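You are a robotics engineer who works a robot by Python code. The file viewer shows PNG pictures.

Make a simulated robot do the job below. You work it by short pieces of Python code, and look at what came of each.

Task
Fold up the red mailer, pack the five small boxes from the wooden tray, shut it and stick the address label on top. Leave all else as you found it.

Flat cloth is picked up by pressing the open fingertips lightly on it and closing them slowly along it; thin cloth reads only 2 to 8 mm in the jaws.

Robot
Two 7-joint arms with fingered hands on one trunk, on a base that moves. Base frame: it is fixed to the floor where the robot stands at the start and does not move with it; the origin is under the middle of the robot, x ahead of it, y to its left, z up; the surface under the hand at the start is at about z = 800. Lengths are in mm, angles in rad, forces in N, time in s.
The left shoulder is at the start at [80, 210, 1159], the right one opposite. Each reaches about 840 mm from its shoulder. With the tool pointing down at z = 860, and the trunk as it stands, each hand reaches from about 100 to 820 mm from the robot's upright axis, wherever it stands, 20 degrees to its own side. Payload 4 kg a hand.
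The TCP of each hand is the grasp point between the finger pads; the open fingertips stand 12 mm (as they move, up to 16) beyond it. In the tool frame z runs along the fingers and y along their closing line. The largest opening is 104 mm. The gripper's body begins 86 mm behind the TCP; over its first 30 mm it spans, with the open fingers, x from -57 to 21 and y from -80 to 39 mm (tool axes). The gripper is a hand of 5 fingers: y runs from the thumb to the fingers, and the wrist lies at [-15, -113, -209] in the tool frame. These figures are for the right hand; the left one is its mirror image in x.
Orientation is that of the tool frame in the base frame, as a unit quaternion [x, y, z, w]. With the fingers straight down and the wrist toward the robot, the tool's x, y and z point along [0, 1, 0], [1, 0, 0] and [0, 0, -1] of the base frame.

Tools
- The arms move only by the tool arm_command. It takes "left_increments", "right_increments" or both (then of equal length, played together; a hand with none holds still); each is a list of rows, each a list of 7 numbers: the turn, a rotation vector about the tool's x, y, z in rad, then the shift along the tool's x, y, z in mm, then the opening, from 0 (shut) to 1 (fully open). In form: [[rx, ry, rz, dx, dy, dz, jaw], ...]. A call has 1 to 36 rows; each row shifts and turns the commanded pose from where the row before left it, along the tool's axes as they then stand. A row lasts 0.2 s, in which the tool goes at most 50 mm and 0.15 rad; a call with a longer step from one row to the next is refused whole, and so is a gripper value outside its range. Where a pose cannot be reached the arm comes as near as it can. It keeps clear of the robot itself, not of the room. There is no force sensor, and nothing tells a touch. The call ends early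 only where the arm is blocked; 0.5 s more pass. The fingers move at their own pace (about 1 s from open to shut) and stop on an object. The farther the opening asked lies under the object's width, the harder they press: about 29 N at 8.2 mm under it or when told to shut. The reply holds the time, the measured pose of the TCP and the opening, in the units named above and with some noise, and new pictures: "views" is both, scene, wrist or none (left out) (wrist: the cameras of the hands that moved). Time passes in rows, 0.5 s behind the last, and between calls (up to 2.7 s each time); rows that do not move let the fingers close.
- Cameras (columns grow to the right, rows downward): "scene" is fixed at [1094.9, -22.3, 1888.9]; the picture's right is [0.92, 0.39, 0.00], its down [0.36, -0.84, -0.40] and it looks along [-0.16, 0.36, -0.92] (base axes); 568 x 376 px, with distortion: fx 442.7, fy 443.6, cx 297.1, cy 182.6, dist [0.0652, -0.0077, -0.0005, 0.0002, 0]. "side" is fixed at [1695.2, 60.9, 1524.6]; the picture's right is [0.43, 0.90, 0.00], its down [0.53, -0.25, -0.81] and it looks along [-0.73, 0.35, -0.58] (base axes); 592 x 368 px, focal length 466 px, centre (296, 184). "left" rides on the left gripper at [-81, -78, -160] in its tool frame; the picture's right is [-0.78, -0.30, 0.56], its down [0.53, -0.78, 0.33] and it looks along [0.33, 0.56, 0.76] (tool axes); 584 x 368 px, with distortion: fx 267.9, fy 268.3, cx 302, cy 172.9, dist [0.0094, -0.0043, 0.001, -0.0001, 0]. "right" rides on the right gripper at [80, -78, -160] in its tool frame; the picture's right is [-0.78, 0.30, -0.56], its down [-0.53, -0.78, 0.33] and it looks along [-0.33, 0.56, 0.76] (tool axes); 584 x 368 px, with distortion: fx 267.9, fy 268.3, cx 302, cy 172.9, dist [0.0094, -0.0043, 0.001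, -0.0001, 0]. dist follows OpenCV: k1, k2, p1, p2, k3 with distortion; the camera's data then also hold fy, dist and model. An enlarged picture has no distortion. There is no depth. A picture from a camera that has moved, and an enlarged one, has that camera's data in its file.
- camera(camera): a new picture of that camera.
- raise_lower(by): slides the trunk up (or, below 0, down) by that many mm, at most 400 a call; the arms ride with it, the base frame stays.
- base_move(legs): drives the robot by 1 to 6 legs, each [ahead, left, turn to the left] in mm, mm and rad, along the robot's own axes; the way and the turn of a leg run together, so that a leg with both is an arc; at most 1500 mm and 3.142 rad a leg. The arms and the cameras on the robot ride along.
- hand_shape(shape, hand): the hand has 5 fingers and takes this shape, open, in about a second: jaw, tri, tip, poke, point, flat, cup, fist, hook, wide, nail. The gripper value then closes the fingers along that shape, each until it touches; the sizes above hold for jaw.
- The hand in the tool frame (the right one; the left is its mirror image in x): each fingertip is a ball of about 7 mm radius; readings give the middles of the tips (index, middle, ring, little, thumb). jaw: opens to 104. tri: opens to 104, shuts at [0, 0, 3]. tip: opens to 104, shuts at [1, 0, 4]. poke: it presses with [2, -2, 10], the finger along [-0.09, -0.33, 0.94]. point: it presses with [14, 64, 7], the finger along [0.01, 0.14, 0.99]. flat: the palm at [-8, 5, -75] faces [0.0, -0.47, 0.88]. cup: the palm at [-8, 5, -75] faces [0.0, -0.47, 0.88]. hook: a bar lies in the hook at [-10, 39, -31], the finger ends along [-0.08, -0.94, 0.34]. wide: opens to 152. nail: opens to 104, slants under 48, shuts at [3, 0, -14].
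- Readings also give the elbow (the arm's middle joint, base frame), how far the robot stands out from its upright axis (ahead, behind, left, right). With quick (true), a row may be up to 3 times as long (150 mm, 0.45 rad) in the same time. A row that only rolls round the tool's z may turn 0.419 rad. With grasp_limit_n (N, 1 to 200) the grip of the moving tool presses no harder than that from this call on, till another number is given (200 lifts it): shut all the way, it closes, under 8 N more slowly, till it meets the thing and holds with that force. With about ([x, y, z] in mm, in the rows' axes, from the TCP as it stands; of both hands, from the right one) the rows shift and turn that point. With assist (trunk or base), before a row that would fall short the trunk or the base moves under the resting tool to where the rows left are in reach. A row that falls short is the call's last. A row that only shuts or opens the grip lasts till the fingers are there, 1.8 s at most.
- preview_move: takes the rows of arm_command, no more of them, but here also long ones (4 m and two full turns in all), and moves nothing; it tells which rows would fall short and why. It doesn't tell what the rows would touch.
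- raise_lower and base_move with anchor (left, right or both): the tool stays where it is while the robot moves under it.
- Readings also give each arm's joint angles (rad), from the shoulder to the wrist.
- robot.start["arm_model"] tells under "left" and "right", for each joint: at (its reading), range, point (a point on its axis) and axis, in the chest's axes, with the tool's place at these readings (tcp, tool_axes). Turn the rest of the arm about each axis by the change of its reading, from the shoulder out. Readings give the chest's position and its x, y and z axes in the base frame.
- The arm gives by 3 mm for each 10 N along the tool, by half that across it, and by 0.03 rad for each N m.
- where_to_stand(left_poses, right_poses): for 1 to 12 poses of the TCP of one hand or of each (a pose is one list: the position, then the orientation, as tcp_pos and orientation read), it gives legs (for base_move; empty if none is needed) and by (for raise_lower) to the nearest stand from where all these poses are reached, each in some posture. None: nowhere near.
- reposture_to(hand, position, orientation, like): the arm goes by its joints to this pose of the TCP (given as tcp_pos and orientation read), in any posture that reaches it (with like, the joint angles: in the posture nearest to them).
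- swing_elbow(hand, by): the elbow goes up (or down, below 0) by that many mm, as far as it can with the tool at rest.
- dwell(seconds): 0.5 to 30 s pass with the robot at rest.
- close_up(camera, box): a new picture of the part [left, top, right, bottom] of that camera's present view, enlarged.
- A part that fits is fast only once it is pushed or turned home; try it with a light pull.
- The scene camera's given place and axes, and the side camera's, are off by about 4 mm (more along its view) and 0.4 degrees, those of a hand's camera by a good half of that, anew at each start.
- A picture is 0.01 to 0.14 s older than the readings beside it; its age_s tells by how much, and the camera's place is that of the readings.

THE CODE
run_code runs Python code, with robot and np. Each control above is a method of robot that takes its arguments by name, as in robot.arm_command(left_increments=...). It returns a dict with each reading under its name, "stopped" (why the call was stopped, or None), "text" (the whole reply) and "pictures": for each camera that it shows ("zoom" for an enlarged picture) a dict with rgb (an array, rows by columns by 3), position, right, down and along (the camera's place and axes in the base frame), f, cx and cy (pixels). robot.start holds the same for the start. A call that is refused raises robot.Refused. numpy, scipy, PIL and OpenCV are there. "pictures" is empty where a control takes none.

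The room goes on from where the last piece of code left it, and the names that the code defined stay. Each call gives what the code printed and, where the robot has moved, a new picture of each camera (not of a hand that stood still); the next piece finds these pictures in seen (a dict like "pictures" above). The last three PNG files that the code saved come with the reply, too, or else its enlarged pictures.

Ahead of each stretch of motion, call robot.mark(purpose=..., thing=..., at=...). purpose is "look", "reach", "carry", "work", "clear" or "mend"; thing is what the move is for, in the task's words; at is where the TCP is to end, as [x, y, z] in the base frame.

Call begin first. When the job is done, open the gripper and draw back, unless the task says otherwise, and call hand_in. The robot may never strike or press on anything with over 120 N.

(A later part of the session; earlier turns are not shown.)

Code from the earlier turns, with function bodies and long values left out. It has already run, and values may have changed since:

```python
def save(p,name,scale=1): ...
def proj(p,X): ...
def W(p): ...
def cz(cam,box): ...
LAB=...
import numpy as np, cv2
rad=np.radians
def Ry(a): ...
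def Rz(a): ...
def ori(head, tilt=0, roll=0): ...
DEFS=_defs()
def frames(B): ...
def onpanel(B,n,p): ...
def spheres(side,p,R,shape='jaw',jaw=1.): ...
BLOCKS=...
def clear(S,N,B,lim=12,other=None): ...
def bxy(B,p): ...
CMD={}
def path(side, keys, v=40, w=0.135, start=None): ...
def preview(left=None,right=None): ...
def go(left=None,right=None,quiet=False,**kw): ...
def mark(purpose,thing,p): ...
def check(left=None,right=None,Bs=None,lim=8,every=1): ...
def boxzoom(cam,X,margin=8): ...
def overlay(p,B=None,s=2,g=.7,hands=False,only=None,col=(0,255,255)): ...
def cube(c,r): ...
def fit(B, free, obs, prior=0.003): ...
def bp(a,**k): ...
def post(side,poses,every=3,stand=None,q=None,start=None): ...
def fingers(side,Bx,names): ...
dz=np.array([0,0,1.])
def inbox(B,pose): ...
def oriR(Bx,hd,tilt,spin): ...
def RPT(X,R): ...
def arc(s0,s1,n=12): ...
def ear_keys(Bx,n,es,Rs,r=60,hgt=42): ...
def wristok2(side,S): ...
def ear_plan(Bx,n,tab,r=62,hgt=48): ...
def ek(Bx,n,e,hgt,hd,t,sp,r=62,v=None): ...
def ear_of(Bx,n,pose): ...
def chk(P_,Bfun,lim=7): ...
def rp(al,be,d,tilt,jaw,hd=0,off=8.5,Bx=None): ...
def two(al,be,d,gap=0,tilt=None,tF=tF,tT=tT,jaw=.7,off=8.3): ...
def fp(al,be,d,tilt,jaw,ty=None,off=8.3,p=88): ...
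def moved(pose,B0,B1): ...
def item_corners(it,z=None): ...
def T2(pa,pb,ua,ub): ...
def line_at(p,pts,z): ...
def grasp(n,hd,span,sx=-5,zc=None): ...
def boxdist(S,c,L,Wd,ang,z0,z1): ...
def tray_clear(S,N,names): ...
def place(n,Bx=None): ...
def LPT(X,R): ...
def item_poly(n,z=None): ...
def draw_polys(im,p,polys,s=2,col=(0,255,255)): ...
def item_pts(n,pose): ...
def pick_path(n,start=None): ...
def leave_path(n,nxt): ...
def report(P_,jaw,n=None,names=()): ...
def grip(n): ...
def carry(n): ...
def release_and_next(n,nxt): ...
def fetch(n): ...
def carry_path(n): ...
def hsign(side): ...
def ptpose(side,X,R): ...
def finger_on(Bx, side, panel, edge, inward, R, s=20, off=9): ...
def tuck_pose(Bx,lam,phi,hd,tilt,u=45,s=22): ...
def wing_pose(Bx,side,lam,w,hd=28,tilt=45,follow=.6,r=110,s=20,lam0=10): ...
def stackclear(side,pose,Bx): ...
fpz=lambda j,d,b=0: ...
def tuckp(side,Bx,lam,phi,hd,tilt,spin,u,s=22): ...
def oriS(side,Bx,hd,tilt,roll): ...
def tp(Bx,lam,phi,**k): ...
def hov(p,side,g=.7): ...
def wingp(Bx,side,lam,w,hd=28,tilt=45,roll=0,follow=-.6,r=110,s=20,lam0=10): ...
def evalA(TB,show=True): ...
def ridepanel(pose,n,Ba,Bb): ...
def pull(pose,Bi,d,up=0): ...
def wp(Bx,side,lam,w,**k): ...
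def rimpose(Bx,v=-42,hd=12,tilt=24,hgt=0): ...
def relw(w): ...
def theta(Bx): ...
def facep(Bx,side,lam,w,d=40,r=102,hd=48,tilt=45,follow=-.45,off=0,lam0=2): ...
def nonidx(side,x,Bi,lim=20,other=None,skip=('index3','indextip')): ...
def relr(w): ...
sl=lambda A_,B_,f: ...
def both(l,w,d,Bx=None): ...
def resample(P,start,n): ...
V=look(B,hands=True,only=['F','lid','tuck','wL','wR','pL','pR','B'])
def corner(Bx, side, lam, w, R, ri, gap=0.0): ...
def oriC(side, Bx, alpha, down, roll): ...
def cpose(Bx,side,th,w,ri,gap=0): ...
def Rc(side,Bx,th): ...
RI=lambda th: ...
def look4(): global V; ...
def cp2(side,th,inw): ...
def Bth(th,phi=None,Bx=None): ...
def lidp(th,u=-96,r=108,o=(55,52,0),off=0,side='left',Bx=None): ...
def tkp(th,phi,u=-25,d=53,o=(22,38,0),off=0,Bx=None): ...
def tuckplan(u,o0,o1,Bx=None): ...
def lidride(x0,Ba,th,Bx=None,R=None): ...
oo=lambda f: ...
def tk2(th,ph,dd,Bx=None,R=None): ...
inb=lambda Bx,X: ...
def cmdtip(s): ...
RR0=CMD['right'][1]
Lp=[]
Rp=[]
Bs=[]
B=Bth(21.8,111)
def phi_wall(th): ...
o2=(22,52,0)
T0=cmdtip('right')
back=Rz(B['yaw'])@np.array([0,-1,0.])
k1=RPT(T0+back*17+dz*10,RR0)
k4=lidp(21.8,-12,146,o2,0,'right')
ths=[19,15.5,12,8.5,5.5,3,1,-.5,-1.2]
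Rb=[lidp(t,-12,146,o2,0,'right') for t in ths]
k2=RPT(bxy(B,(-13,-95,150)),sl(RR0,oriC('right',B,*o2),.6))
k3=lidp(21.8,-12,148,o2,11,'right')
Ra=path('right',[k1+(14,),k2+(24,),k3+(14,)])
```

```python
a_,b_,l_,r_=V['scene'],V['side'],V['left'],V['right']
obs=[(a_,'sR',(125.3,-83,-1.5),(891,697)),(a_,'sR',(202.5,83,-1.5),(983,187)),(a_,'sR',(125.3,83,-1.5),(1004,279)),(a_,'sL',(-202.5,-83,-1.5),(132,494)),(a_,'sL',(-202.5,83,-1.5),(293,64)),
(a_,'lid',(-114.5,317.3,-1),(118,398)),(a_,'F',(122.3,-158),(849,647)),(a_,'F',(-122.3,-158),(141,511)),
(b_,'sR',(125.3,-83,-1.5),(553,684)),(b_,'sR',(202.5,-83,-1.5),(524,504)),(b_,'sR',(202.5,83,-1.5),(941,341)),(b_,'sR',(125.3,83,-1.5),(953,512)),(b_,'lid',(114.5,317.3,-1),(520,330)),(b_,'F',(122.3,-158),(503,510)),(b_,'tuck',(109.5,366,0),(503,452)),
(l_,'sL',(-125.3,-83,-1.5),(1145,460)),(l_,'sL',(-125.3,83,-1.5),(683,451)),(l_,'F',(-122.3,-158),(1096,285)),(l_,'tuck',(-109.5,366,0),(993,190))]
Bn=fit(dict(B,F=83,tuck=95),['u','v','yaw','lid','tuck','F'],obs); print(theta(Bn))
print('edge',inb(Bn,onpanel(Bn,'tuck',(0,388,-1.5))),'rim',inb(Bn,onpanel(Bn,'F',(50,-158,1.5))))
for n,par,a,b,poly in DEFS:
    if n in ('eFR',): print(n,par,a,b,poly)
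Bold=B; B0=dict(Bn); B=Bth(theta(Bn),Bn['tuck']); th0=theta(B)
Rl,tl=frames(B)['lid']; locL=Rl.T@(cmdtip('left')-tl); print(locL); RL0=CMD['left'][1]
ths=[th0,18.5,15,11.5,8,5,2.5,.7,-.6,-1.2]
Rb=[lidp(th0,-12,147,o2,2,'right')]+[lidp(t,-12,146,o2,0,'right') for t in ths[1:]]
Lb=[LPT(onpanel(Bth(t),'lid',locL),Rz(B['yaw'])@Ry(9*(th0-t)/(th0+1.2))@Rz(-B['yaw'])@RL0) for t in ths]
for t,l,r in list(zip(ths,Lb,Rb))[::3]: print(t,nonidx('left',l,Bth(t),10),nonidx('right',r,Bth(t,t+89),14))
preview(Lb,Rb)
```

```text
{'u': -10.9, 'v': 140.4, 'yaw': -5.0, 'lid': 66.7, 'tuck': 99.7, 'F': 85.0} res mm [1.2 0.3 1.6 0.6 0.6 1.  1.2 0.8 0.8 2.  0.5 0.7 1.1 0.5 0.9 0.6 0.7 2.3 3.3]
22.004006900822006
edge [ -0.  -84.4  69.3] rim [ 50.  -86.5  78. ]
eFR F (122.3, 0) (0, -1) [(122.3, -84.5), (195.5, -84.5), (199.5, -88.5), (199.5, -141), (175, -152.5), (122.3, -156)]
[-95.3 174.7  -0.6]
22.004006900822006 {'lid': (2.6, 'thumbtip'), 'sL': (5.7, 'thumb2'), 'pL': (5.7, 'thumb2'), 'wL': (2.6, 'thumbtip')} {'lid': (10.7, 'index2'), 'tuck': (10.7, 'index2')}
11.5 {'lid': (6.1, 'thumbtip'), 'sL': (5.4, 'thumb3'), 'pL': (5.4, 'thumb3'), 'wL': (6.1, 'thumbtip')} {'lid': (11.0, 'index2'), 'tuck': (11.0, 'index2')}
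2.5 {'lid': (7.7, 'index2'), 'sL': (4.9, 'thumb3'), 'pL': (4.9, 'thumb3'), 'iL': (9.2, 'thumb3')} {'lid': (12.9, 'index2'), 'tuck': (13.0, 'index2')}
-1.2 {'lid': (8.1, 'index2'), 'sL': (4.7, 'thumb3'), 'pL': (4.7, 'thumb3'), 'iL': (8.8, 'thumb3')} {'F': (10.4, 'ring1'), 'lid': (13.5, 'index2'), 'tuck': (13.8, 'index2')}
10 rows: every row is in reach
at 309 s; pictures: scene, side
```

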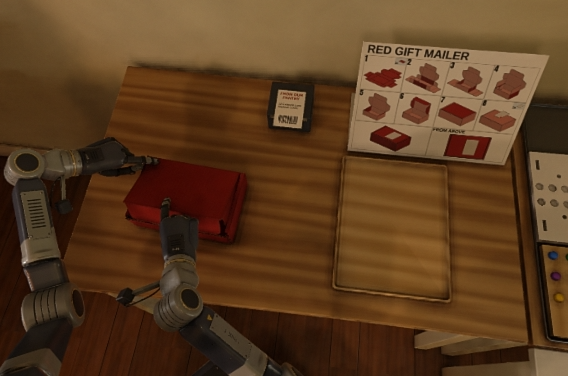

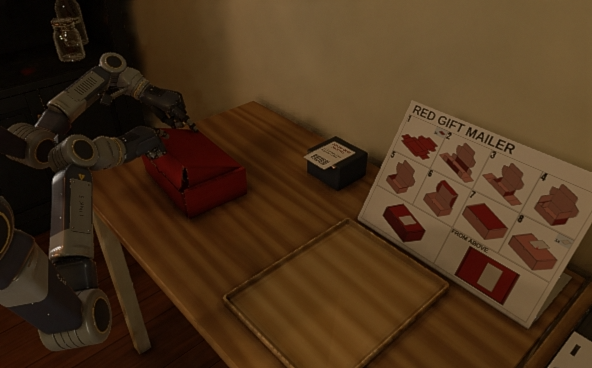

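```python
Rb=[lidp(th0,-12,147,o2,2,'right')]+[lidp(t,-12,145,(22,52+8*(th0-t)/(th0+1.2),0),0,'right') for t in ths[1:]]
print(nonidx('right',Rb[-1],Bth(-1.2,88),18))
mark('work','red mailer: press the lid shut',Rb[-1][0]); go(Lb,Rb); B=Bth(0,88); look4(); fingers('left',B,['lid']); fingers('right',B,['lid'])
```

```text
{'F': (14.9, 'ring1'), 'lid': (14.9, 'index2'), 'tuck': (15.7, 'index2')}
left at [-161.9  194.7   75.5] off [ 2.5 -0.5  5.3] rot 0.031 w 96.1 q [0.47, 0.88, -0.16, 0.99, 0.93, -1.5, -1.4] elbow [-194.2 -167.1  153.1]
right at [ 3.4 23.  60.7] off [0.9 0.3 1.9] rot 0.005 w 95.9 q [-0.54, 0.32, -0.42, 1.71, -0.5, -1.18, 0.68] elbow [ 296.5 -291.8   69.3]
clock 312.0 stand [ 114.2 -438.6   90.1   -1.9]
tips [[-14.2, 61.9, -0.3], [9.4, -7.2, -57.2], [24.4, -9.9, -62.7], [37.0, -9.8, -67.1], [-17.8, 31.1, -26.7]] w 96.1
lid [[-95.5, 176.9, -6.5], [-169.1, 209.4, -52.3], [-179.8, 200.3, -60.3], [-186.7, 191.3, -67.3], [-120.7, 203.2, -24.8]]
tips [[12.8, 61.9, -0.1], [-8.9, -7.2, -58.1], [-24.8, -10.2, -64.0], [-36.4, -9.7, -67.3], [18.3, 31.0, -26.9]] w 95.9
lid [[-9.0, 305.3, -5.7], [43.5, 376.6, -33.3], [60.1, 375.3, -37.6], [71.2, 371.6, -40.8], [0.5, 343.2, -18.9]]
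at 312 s; pictures: scene, right, left, side, a.png, b.png, c.png
```

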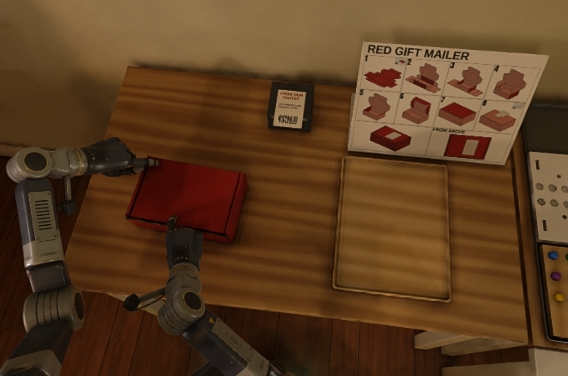

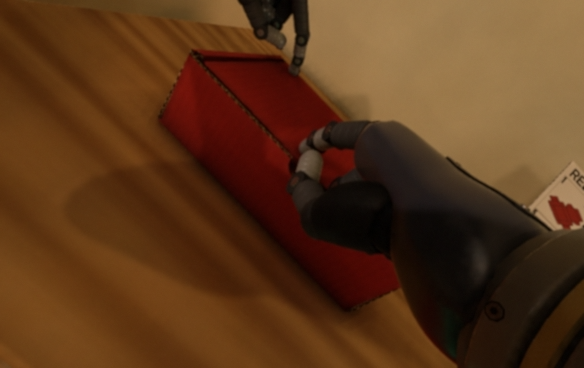

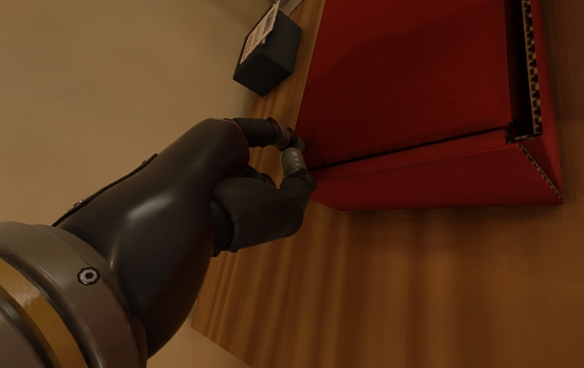

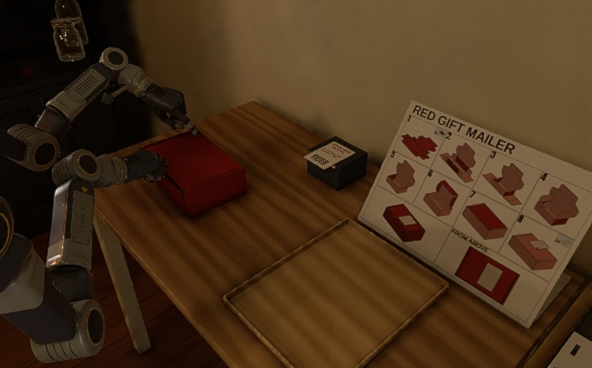

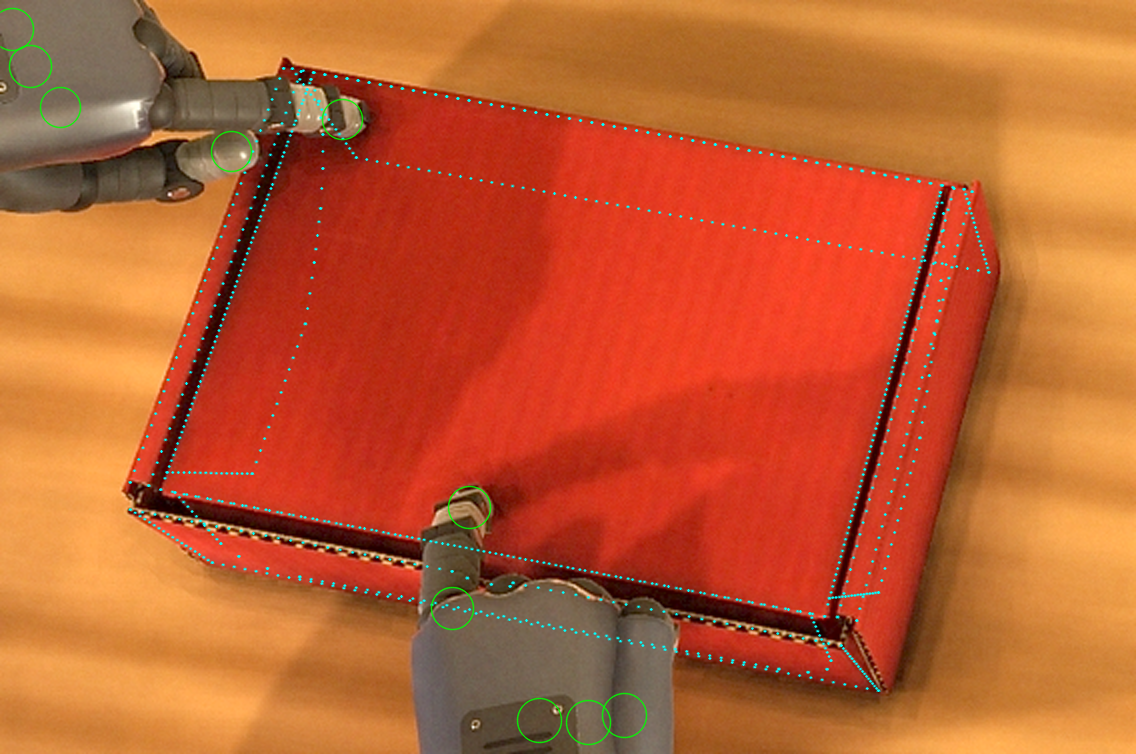

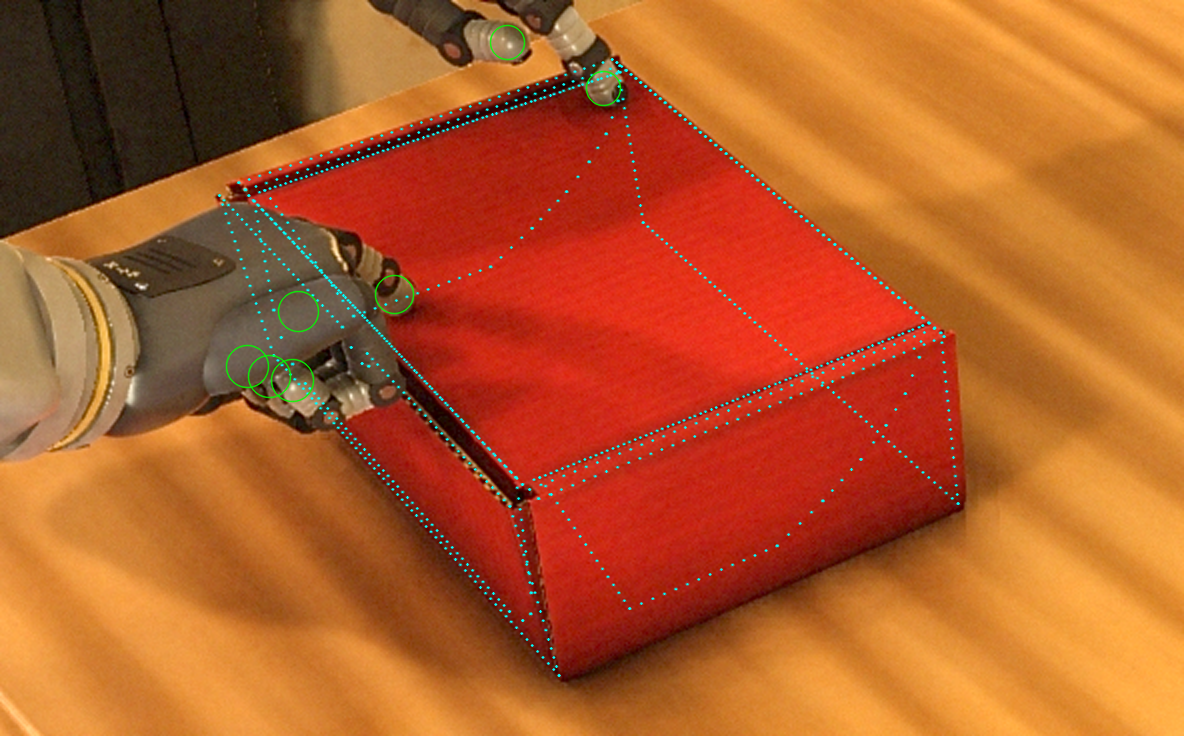

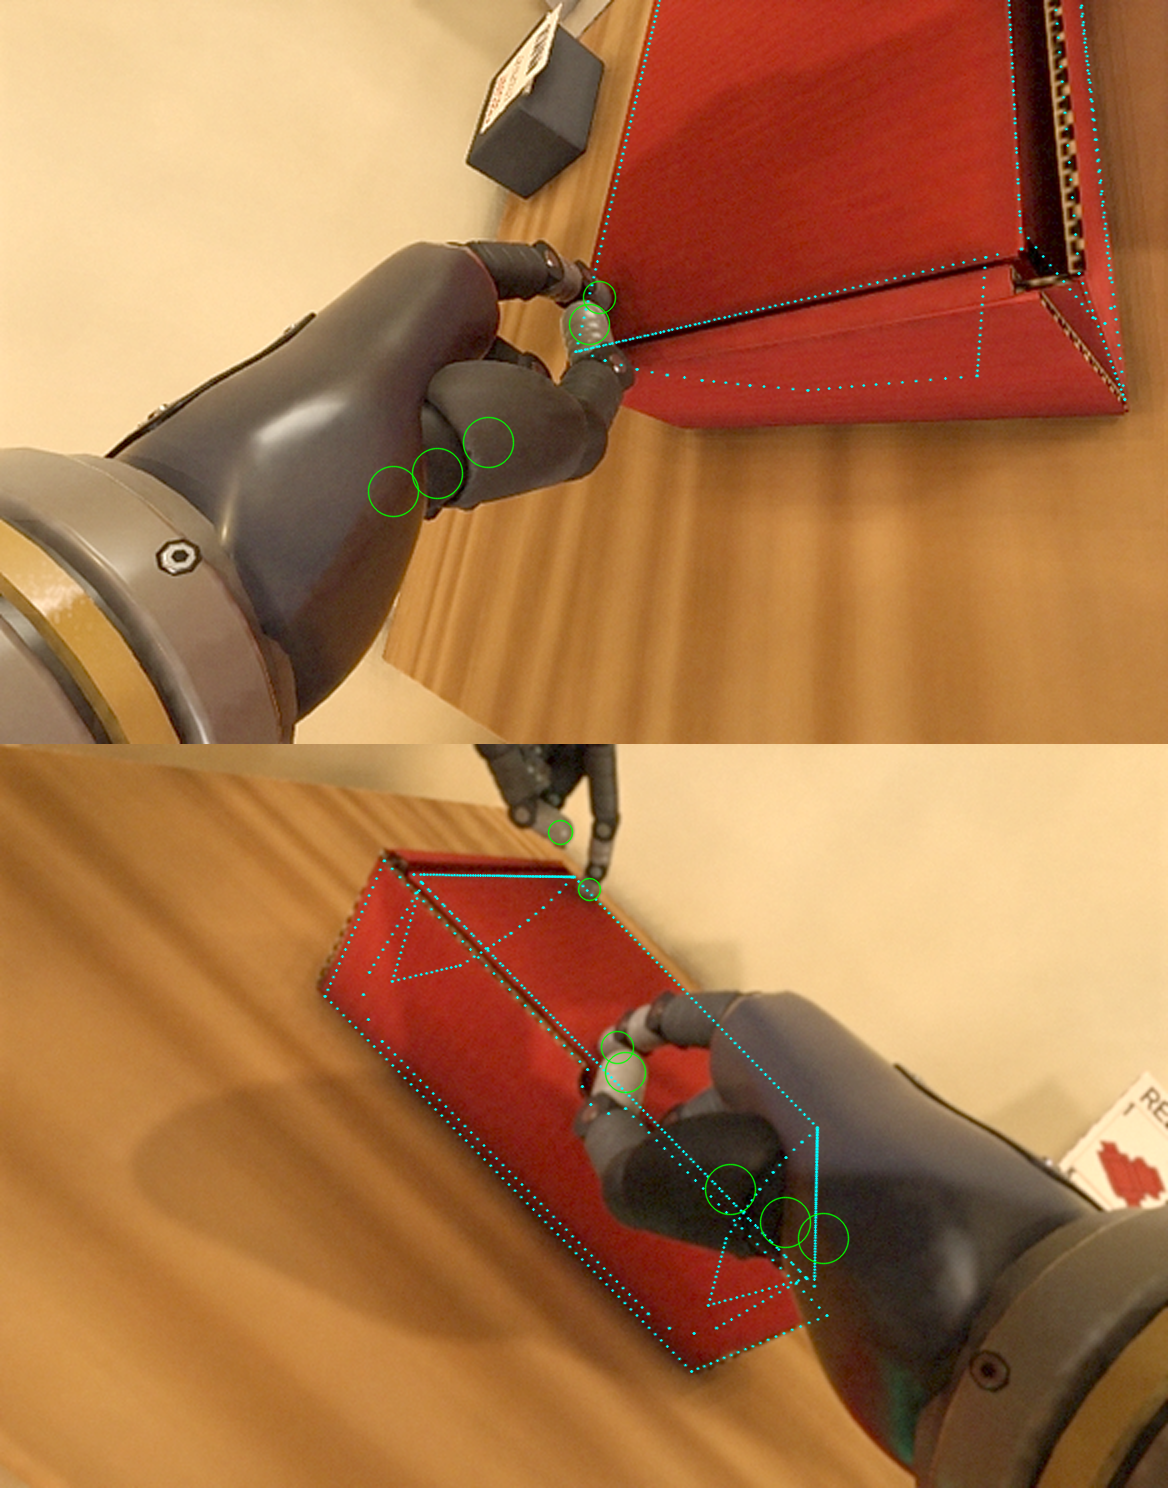

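```python
B=Bth(-.7,88)
def fw(u,vv,z,o): return RPT(bxy(B,(u,vv,z)),oriC('right',B,*o))
oF=(16,36,0)
k1=RPT(cmdtip('right')+dz*14+Rz(B['yaw'])@[-6,-6,0],CMD['right'][1])
k2=fw(-42,-102,92,(19,48,0)); k3=fw(-68,-104,69,oF); k4=fw(-70,-96,66,oF); k5=fw(-70,-85.5,66,oF)
Ra=path('right',[k1+(12,),k2+(22,),k3+(18,),k4+(7,),k5+(4,)])
check(None,Ra,B,10)
print(nonidx('right',Ra[-1],dict(B,F=90),25))
preview(None,Ra); post('right',Ra,4)
```

```text
3 right [-43.6  -5.5  47.1] {'F': (9.4, 'indextip')}
4 right [-57.8  -2.6  31.6] {'F': (8.2, 'indextip')}
5 right [-65.3   1.5  21.7] {'F': (8.2, 'indextip')}
6 right [-66.5   7.9  18.8] {'F': (2.2, 'indextip'), 'tuck': (9.5, 'indextip')}
7 right [-66.6  13.   18.6] {'F': (-2.8, 'indextip'), 'lid': (8.4, 'indextip'), 'tuck': (4.4, 'indextip')}
8 right [-66.4  17.2  18.6] {'F': (-6.9, 'indextip'), 'lid': (5.4, 'indextip'), 'tuck': (0.3, 'indextip')}
9 right [-65.7  20.2  18.6] {'F': (-7.0, 'indextip'), 'lid': (3.6, 'indextip'), 'tuck': (-2.7, 'indextip')}
{'F': (8.6, 'index2'), 'lid': (10.4, 'index2'), 'tuck': (10.4, 'index2'), 'table': (21.7, 'thumb1')}
10 rows: every row is in reach
  right 0 [-0.55, 0.34, -0.42, 1.73, -0.49, -1.23, 0.68] elbow [ 289. -284.   69.] wrist [  67. -152.  223.] err 0.0
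  right 4 [-0.72, 0.29, -0.56, 1.42, -1.14, -1.1, 1.35] elbow [ 289. -301.   65.] wrist [   4. -218.  114.] err 0.0
  right 8 [-0.72, 0.33, -0.58, 1.27, -1.26, -1.08, 1.53] elbow [ 280. -291.   68.] wrist [  -8. -205.   82.] err 0.0
  right 9 [-0.71, 0.33, -0.57, 1.27, -1.26, -1.07, 1.52] elbow [ 280. -291.   68.] wrist [  -7. -202.   82.] err 0.0
at 312 s; pictures: scene, side
```

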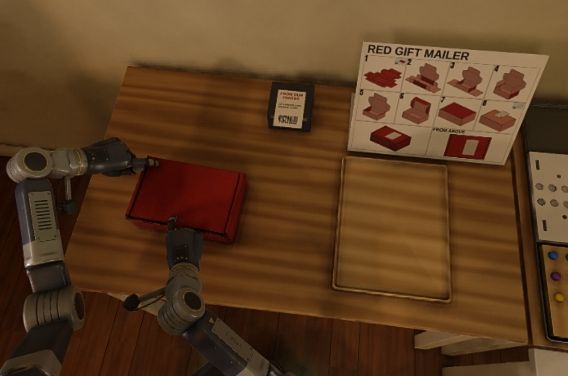

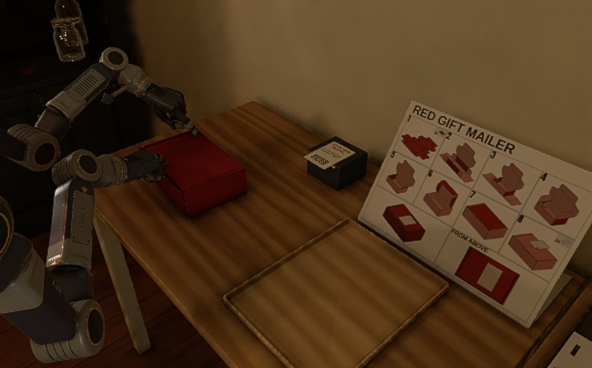

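```python
oF=(23,43,0)
k2=fw(-40,-102,93,(22,51,0)); k3=fw(-63,-104,70,oF); k4=fw(-65,-96,66,oF); k5=fw(-65,-85,66,oF)
Ra=path('right',[k1+(12,),k2+(22,),k3+(18,),k4+(7,),k5+(4,)])
check(None,Ra[:6],B,8); print(nonidx('right',Ra[-1],dict(B,F=90),25)); post('right',Ra,9)
mark('mend','red mailer: press the front wall upright',Ra[-1][0]); go(None,Ra); B0['F']=90; B=Bth(-.5,89); look4(); fingers('right',B,['F'])
```

```text
5 right [-54.3   0.7  26.9] {'F': (6.6, 'indextip')}
{'F': (6.1, 'index2'), 'lid': (8.1, 'index2'), 'tuck': (8.1, 'index2')}
  right 0 [-0.55, 0.34, -0.42, 1.73, -0.49, -1.23, 0.68] elbow [ 289. -284.   69.] wrist [  67. -151.  223.] err 0.0
  right 9 [-0.63, 0.26, -0.52, 1.46, -1.03, -0.9, 1.22] elbow [ 299. -306.   63.] wrist [  28. -186.  116.] err 0.0
left at [-162.9  194.4   75. ] off [ 1.5 -0.8  4.8] rot 0.028 w 96.1 q [0.48, 0.88, -0.16, 1.0, 0.92, -1.5, -1.4] elbow [-195.1 -167.2  151.6]
right at [-53.7  15.5  26.3] off [ 0.4 -2.6  1.9] rot 0.015 w 95.9 q [-0.63, 0.26, -0.52, 1.46, -1.04, -0.89, 1.22] elbow [ 302.2 -307.9   63.3]
clock 314.5 stand [ 114.1 -438.7   90.1   -1.2]
tips [[14.4, 61.0, 0.5], [-8.9, -7.2, -58.1], [-24.8, -10.2, -64.0], [-36.4, -9.7, -67.3], [18.3, 31.0, -26.9]] w 95.9
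F [[-63.9, -144.6, -9.2], [-6.5, -146.3, -82.2], [10.5, -148.9, -81.4], [21.8, -151.8, -78.3], [-51.2, -146.6, -48.0]]
at 314 s; pictures: scene, right, side, a.png, b.png, c.png
```

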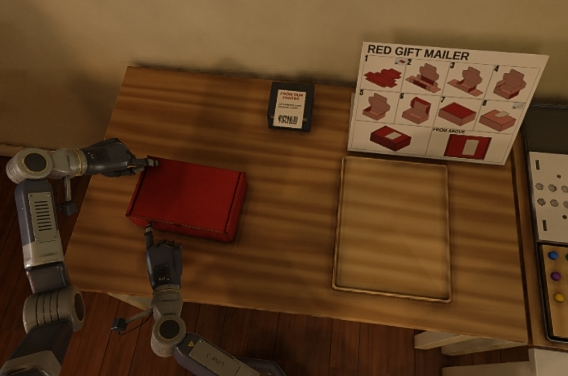

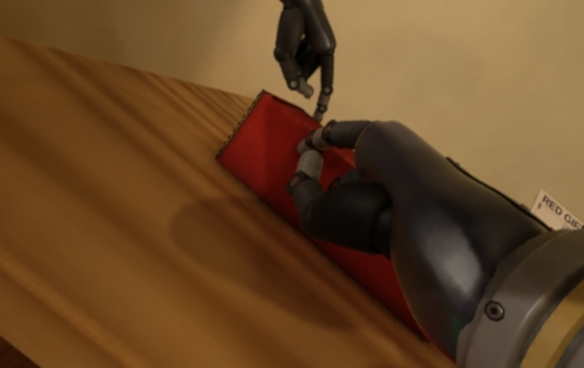

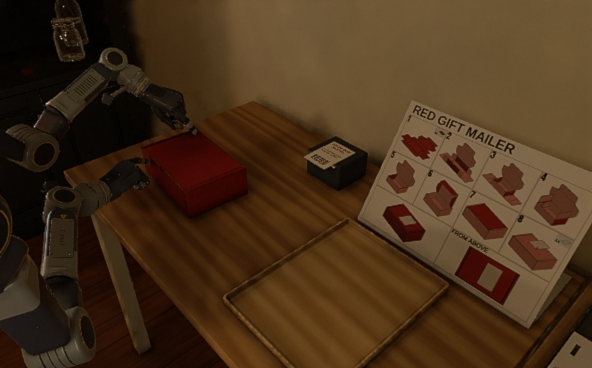

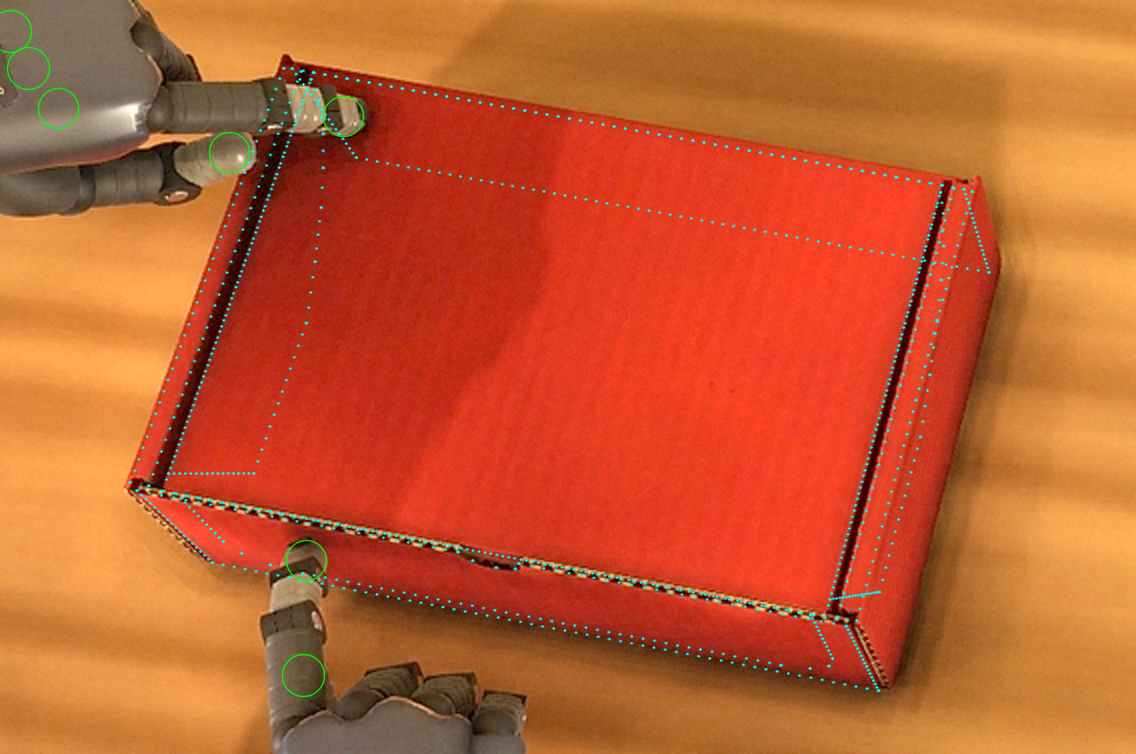

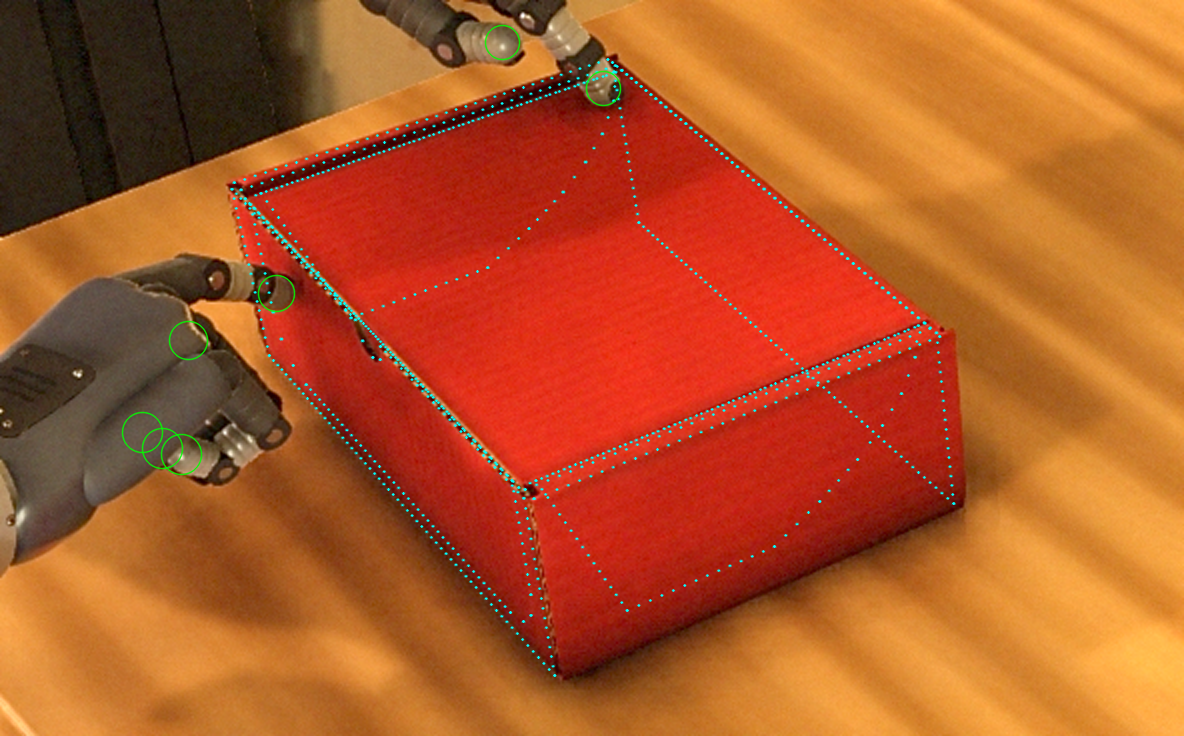

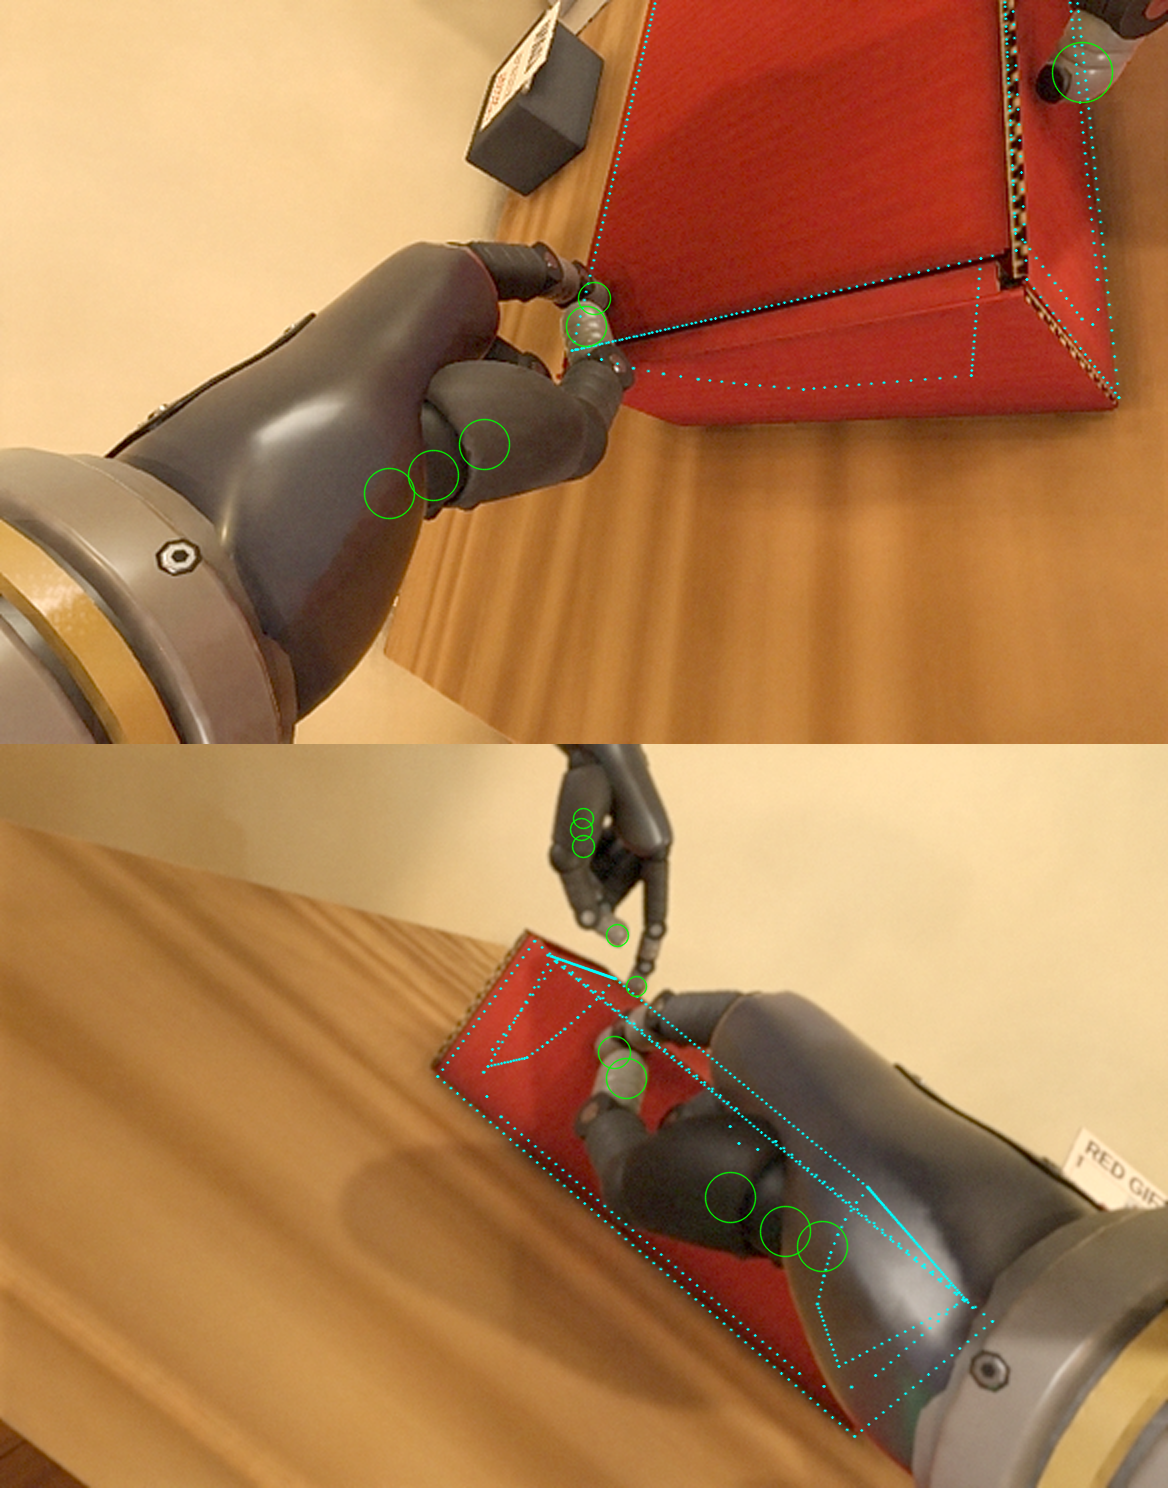

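```python
print(np.array(LAB).round(1))
X=cube([214,425,45],[70,85,45])
za=boxzoom('scene',X); zb=boxzoom('side',X)
def mk(p,P,s=2):
    im=overlay(p,None,s=s,g=.75)
    for q in (proj(p,W(np.array(P)))+.5)*s-.5: cv2.circle(im,(int(q[0]),int(q[1])),4,(0,255,255),1,cv2.LINE_AA)
    return im
save(mk(za,LAB),'a.png'); save(mk(zb,LAB),'b.png')
zc=cz('scene',[350,85,530,170]); zd=cz('side',[370,170,570,310])
A_=overlay(zc,None,g=.75); B_=overlay(zd,None,g=.75); w_=min(A_.shape[1],B_.shape[1]); save(np.vstack([A_[:,:w_],B_[:,:w_]]),'c.png')
```

```text
[[175.9 470.4  76.3]
 [251.9 469.9  76.1]
 [251.4 356.1  75.2]
 [175.3 356.8  74.9]]
at 314 s; pictures: a.png, b.png, c.png
```

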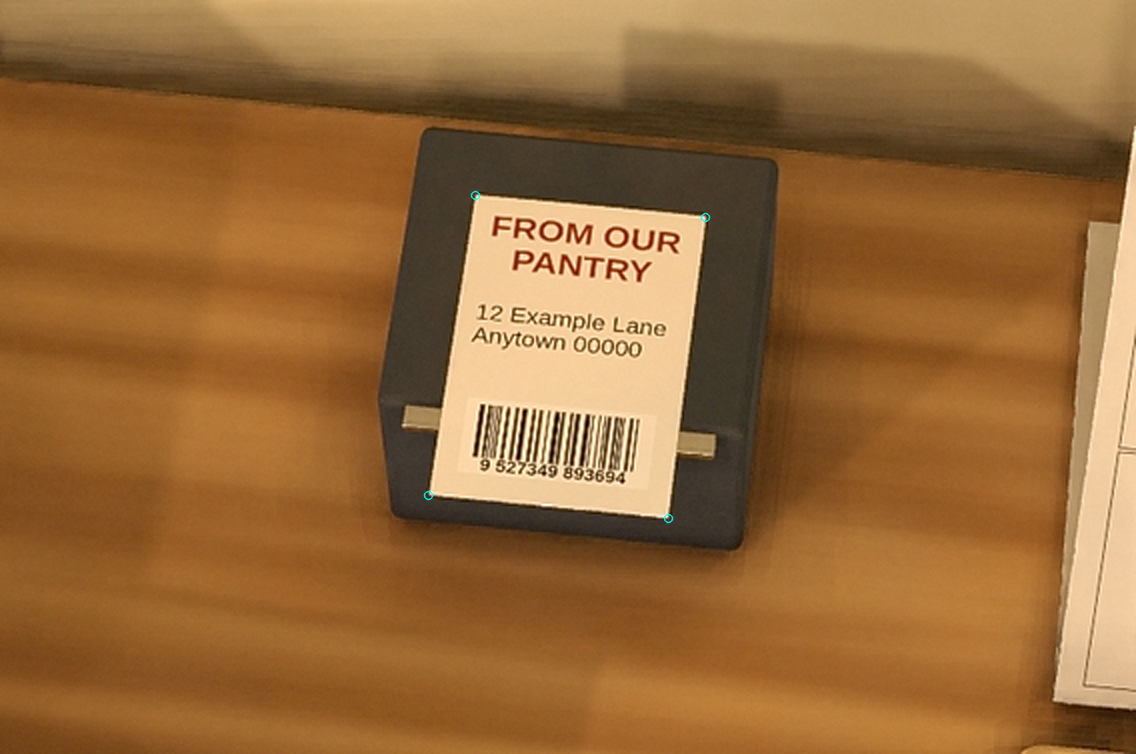

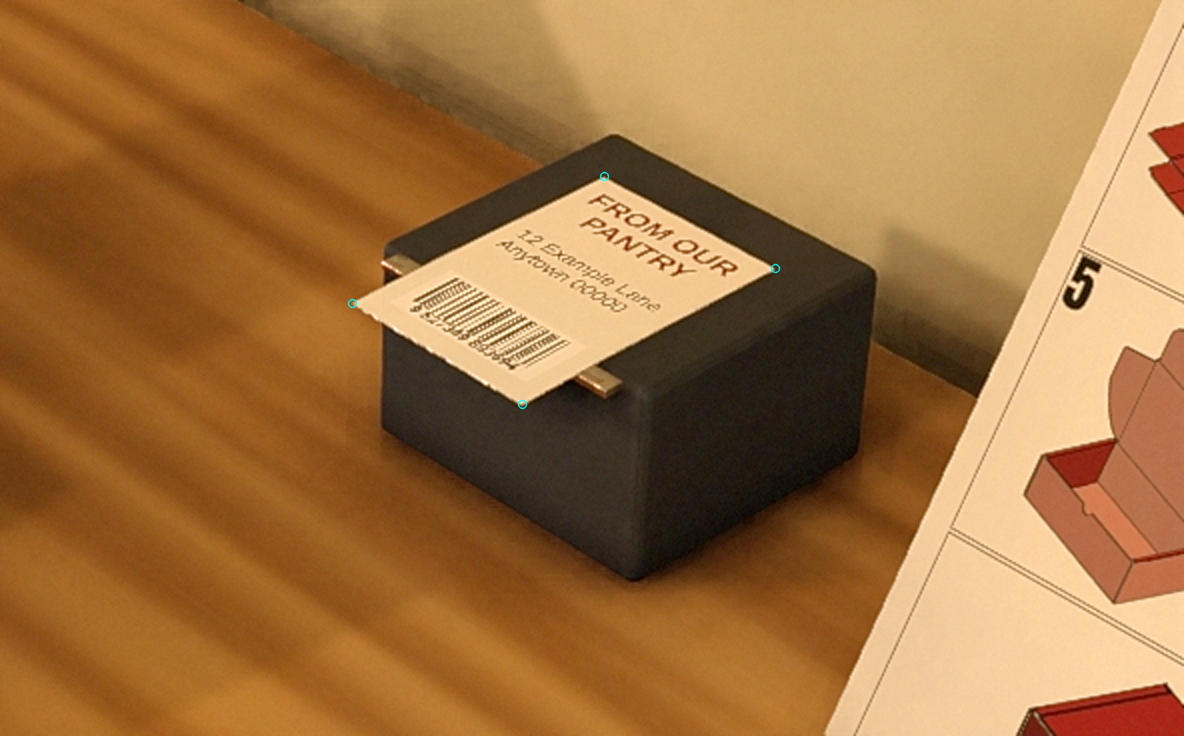

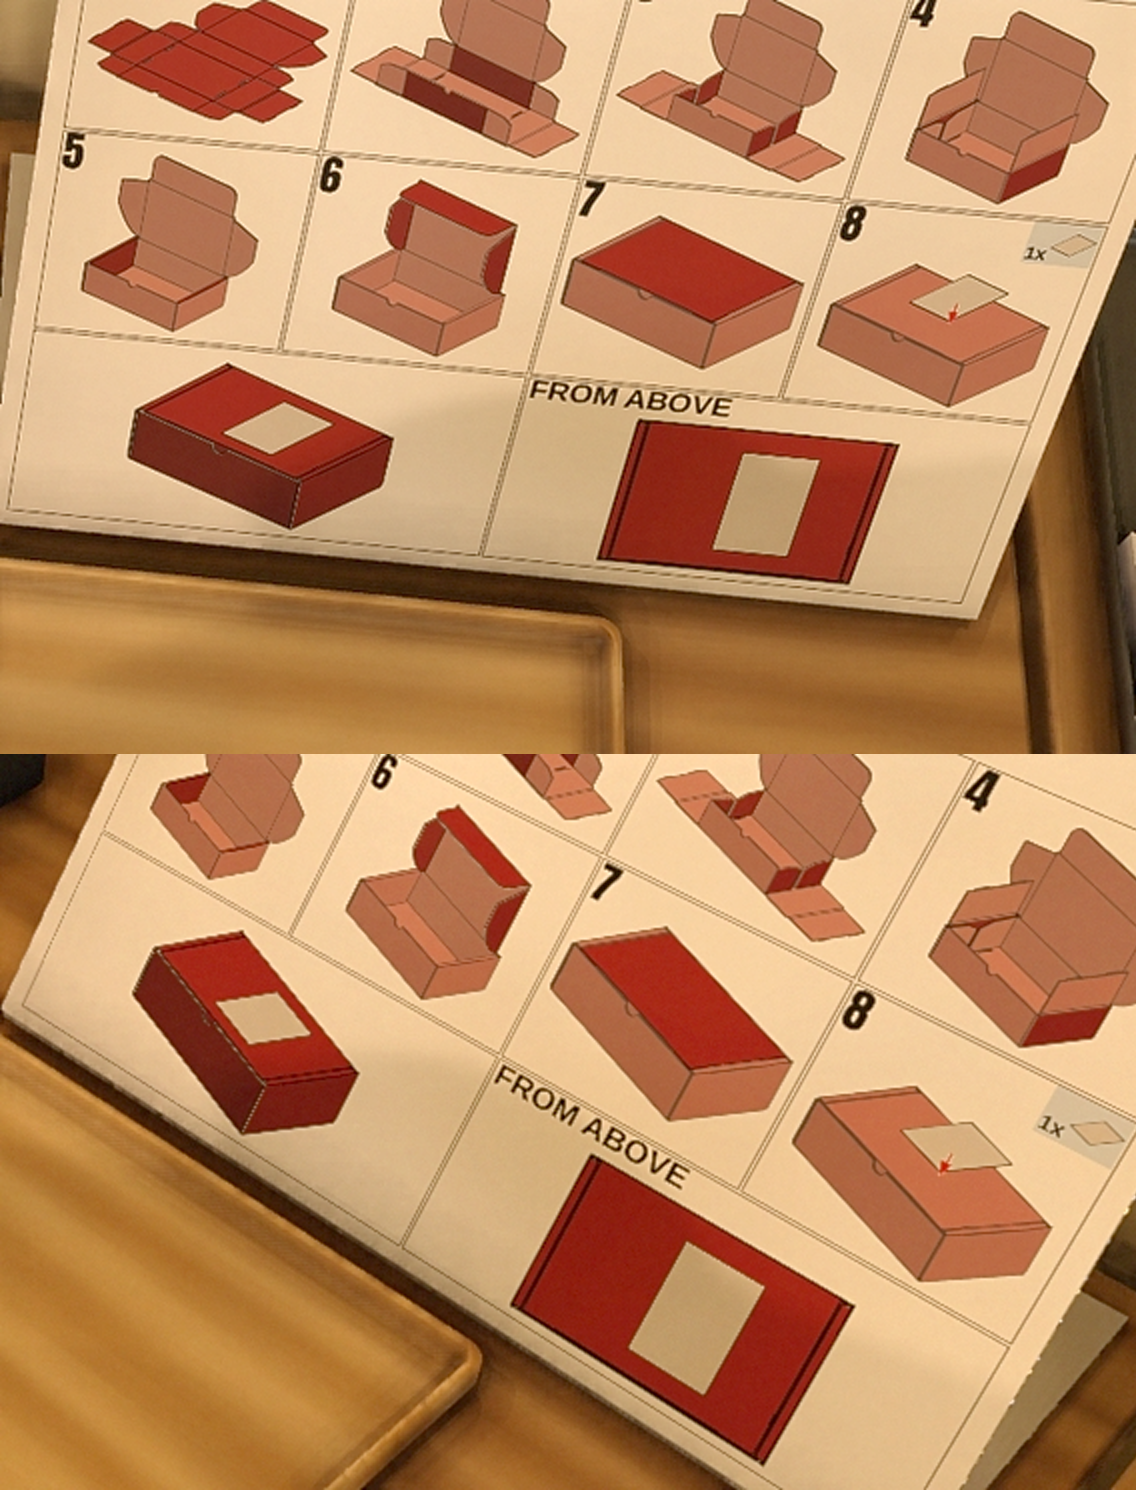

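```python
Hc=cv2.getPerspectiveTransform(np.float32([[640,420],[898,445],[850,583],[597,559]]),np.float32([[-126.8,83],[126.8,83],[126.8,-83],[-126.8,-83]]))
print(cv2.perspectiveTransform(np.float32([[[742,453],[818,460],[788,556],[713,549]]]),Hc).round(1))
Hc=cv2.getPerspectiveTransform(np.float32([[593,1155],[854,1304],[766,1464],[511,1305]]),np.float32([[-126.8,83],[126.8,83],[126.8,-83],[-126.8,-83]]))
print(cv2.perspectiveTransform(np.float32([[[688,1242],[764,1286],[705,1395],[629,1348]]]),Hc).round(1))
BLOCKS['tray']=([369,-37,0],[643,316,17]); BLOCKS['plate']=([163,380.5,72],[264,389,75.5])
def oriLab(t,psi=14,yaw=0): return ori(90+yaw,t)@Ry(-psi)
for psi in (14,-14): print(psi,oriLab(62,psi)@[-15,-113,-209],oriLab(62,psi)@[86,-88,-174])
PIN=np.array([0,0,3.5])
def pinch(X,R,j): return (np.array(X,float)-R@PIN,R,j)
for t in (58,62,66):
  for psi in (12,16):
    s_=1 if (oriLab(t,psi)@[-15,-113,-209])[0]>(oriLab(t,-psi)@[-15,-113,-209])[0] else -1
    R=oriLab(t,s_*psi)
    for nm,X,j in (('grasp',(213.5,368.5,78),0),('open',(213.5,368.5,78),.35),('pre',(219,322,90),.35),('pre1',(219,322,90),1)):
        x=pinch(X,R,j); print(t,s_*psi,nm,clear(*spheres('right',x[0],x[1],'jaw',j),B,35))
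```

```text
[[[-19.6  56.6]
  [ 55.3  57. ]
  [ 57.6 -58. ]
  [-17.4 -58.2]]]
[[[-17.1  56.2]
  [ 56.3  56.2]
  [ 56.9 -58.6]
  [-17.8 -58.4]]]
14 [ -36.  -235.3   -2.9] [-125.5 -172.    -8.2]
-14 [  65.1 -228.9   -6.3] [ -41.4 -208.8   11.3]
58 -12 grasp {'sR': (29.8, 'cam'), 'pR': (29.8, 'cam'), 'disp': (9.3, 'middletip'), 'plate': (2.2, 'middletip')}
58 -12 open {'sR': (29.8, 'cam'), 'pR': (29.8, 'cam'), 'disp': (16.4, 'middletip'), 'plate': (15.4, 'middletip')}
58 -12 pre {}
58 -12 pre1 {'table': (32.9, 'thumbtip')}
58 -16 grasp {'disp': (7.9, 'ringtip'), 'plate': (1.3, 'ringtip')}
58 -16 open {'disp': (15.9, 'middletip'), 'plate': (15.0, 'middletip')}
58 -16 pre {}
58 -16 pre1 {'table': (32.9, 'thumbtip')}
62 -12 grasp {'eBR': (29.4, 'cam'), 'sR': (24.6, 'cam'), 'pR': (24.6, 'cam'), 'iR': (30.9, 'cam'), 'table': (29.3, 'wrist'), 'disp': (9.7, 'middletip'), 'plate': (2.7, 'middletip')}
62 -12 open {'eBR': (29.4, 'cam'), 'sR': (24.6, 'cam'), 'pR': (24.6, 'cam'), 'iR': (30.9, 'cam'), 'table': (29.3, 'wrist'), 'disp': (17.7, 'middletip'), 'plate': (16.4, 'middletip')}
62 -12 pre {}
62 -12 pre1 {'table': (30.7, 'thumbtip')}
62 -16 grasp {'table': (27.2, 'wrist'), 'disp': (8.5, 'ringtip'), 'plate': (1.9, 'ringtip')}
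62 -16 open {'table': (27.2, 'wrist'), 'disp': (17.2, 'middletip'), 'plate': (16.1, 'middletip')}
62 -16 pre {}
62 -16 pre1 {'table': (30.7, 'thumbtip')}
66 -12 grasp {'lid': (34.1, 'cam'), 'eBR': (26.4, 'cam'), 'sR': (23.3, 'cam'), 'pR': (23.4, 'cam'), 'iR': (29.8, 'cam'), 'wR': (34.0, 'cam'), 'table': (13.0, 'wrist'), 'disp': (10.2, 'middletip'), 'plate': (3.2, 'middletip')}
66 -12 open {'lid': (34.1, 'cam'), 'eBR': (26.4, 'cam'), 'sR': (23.3, 'cam'), 'pR': (23.4, 'cam'), 'iR': (29.8, 'cam'), 'wR': (34.0, 'cam'), 'table': (13.0, 'wrist'), 'disp': (19.1, 'middletip'), 'plate': (17.4, 'middletip')}
66 -12 pre {'sR': (33.5, 'cam'), 'pR': (33.5, 'cam'), 'table': (25.0, 'wrist')}
66 -12 pre1 {'sR': (33.5, 'cam'), 'pR': (33.5, 'cam'), 'table': (25.0, 'wrist')}
66 -16 grasp {'table': (11.2, 'wrist'), 'disp': (9.1, 'ringtip'), 'plate': (2.5, 'middletip')}
66 -16 open {'table': (11.2, 'wrist'), 'disp': (18.6, 'middletip'), 'plate': (17.1, 'middletip')}
66 -16 pre {'table': (23.2, 'wrist')}
66 -16 pre1 {'table': (23.2, 'wrist')}
at 314 s; pictures: none, as the robot has not moved
```

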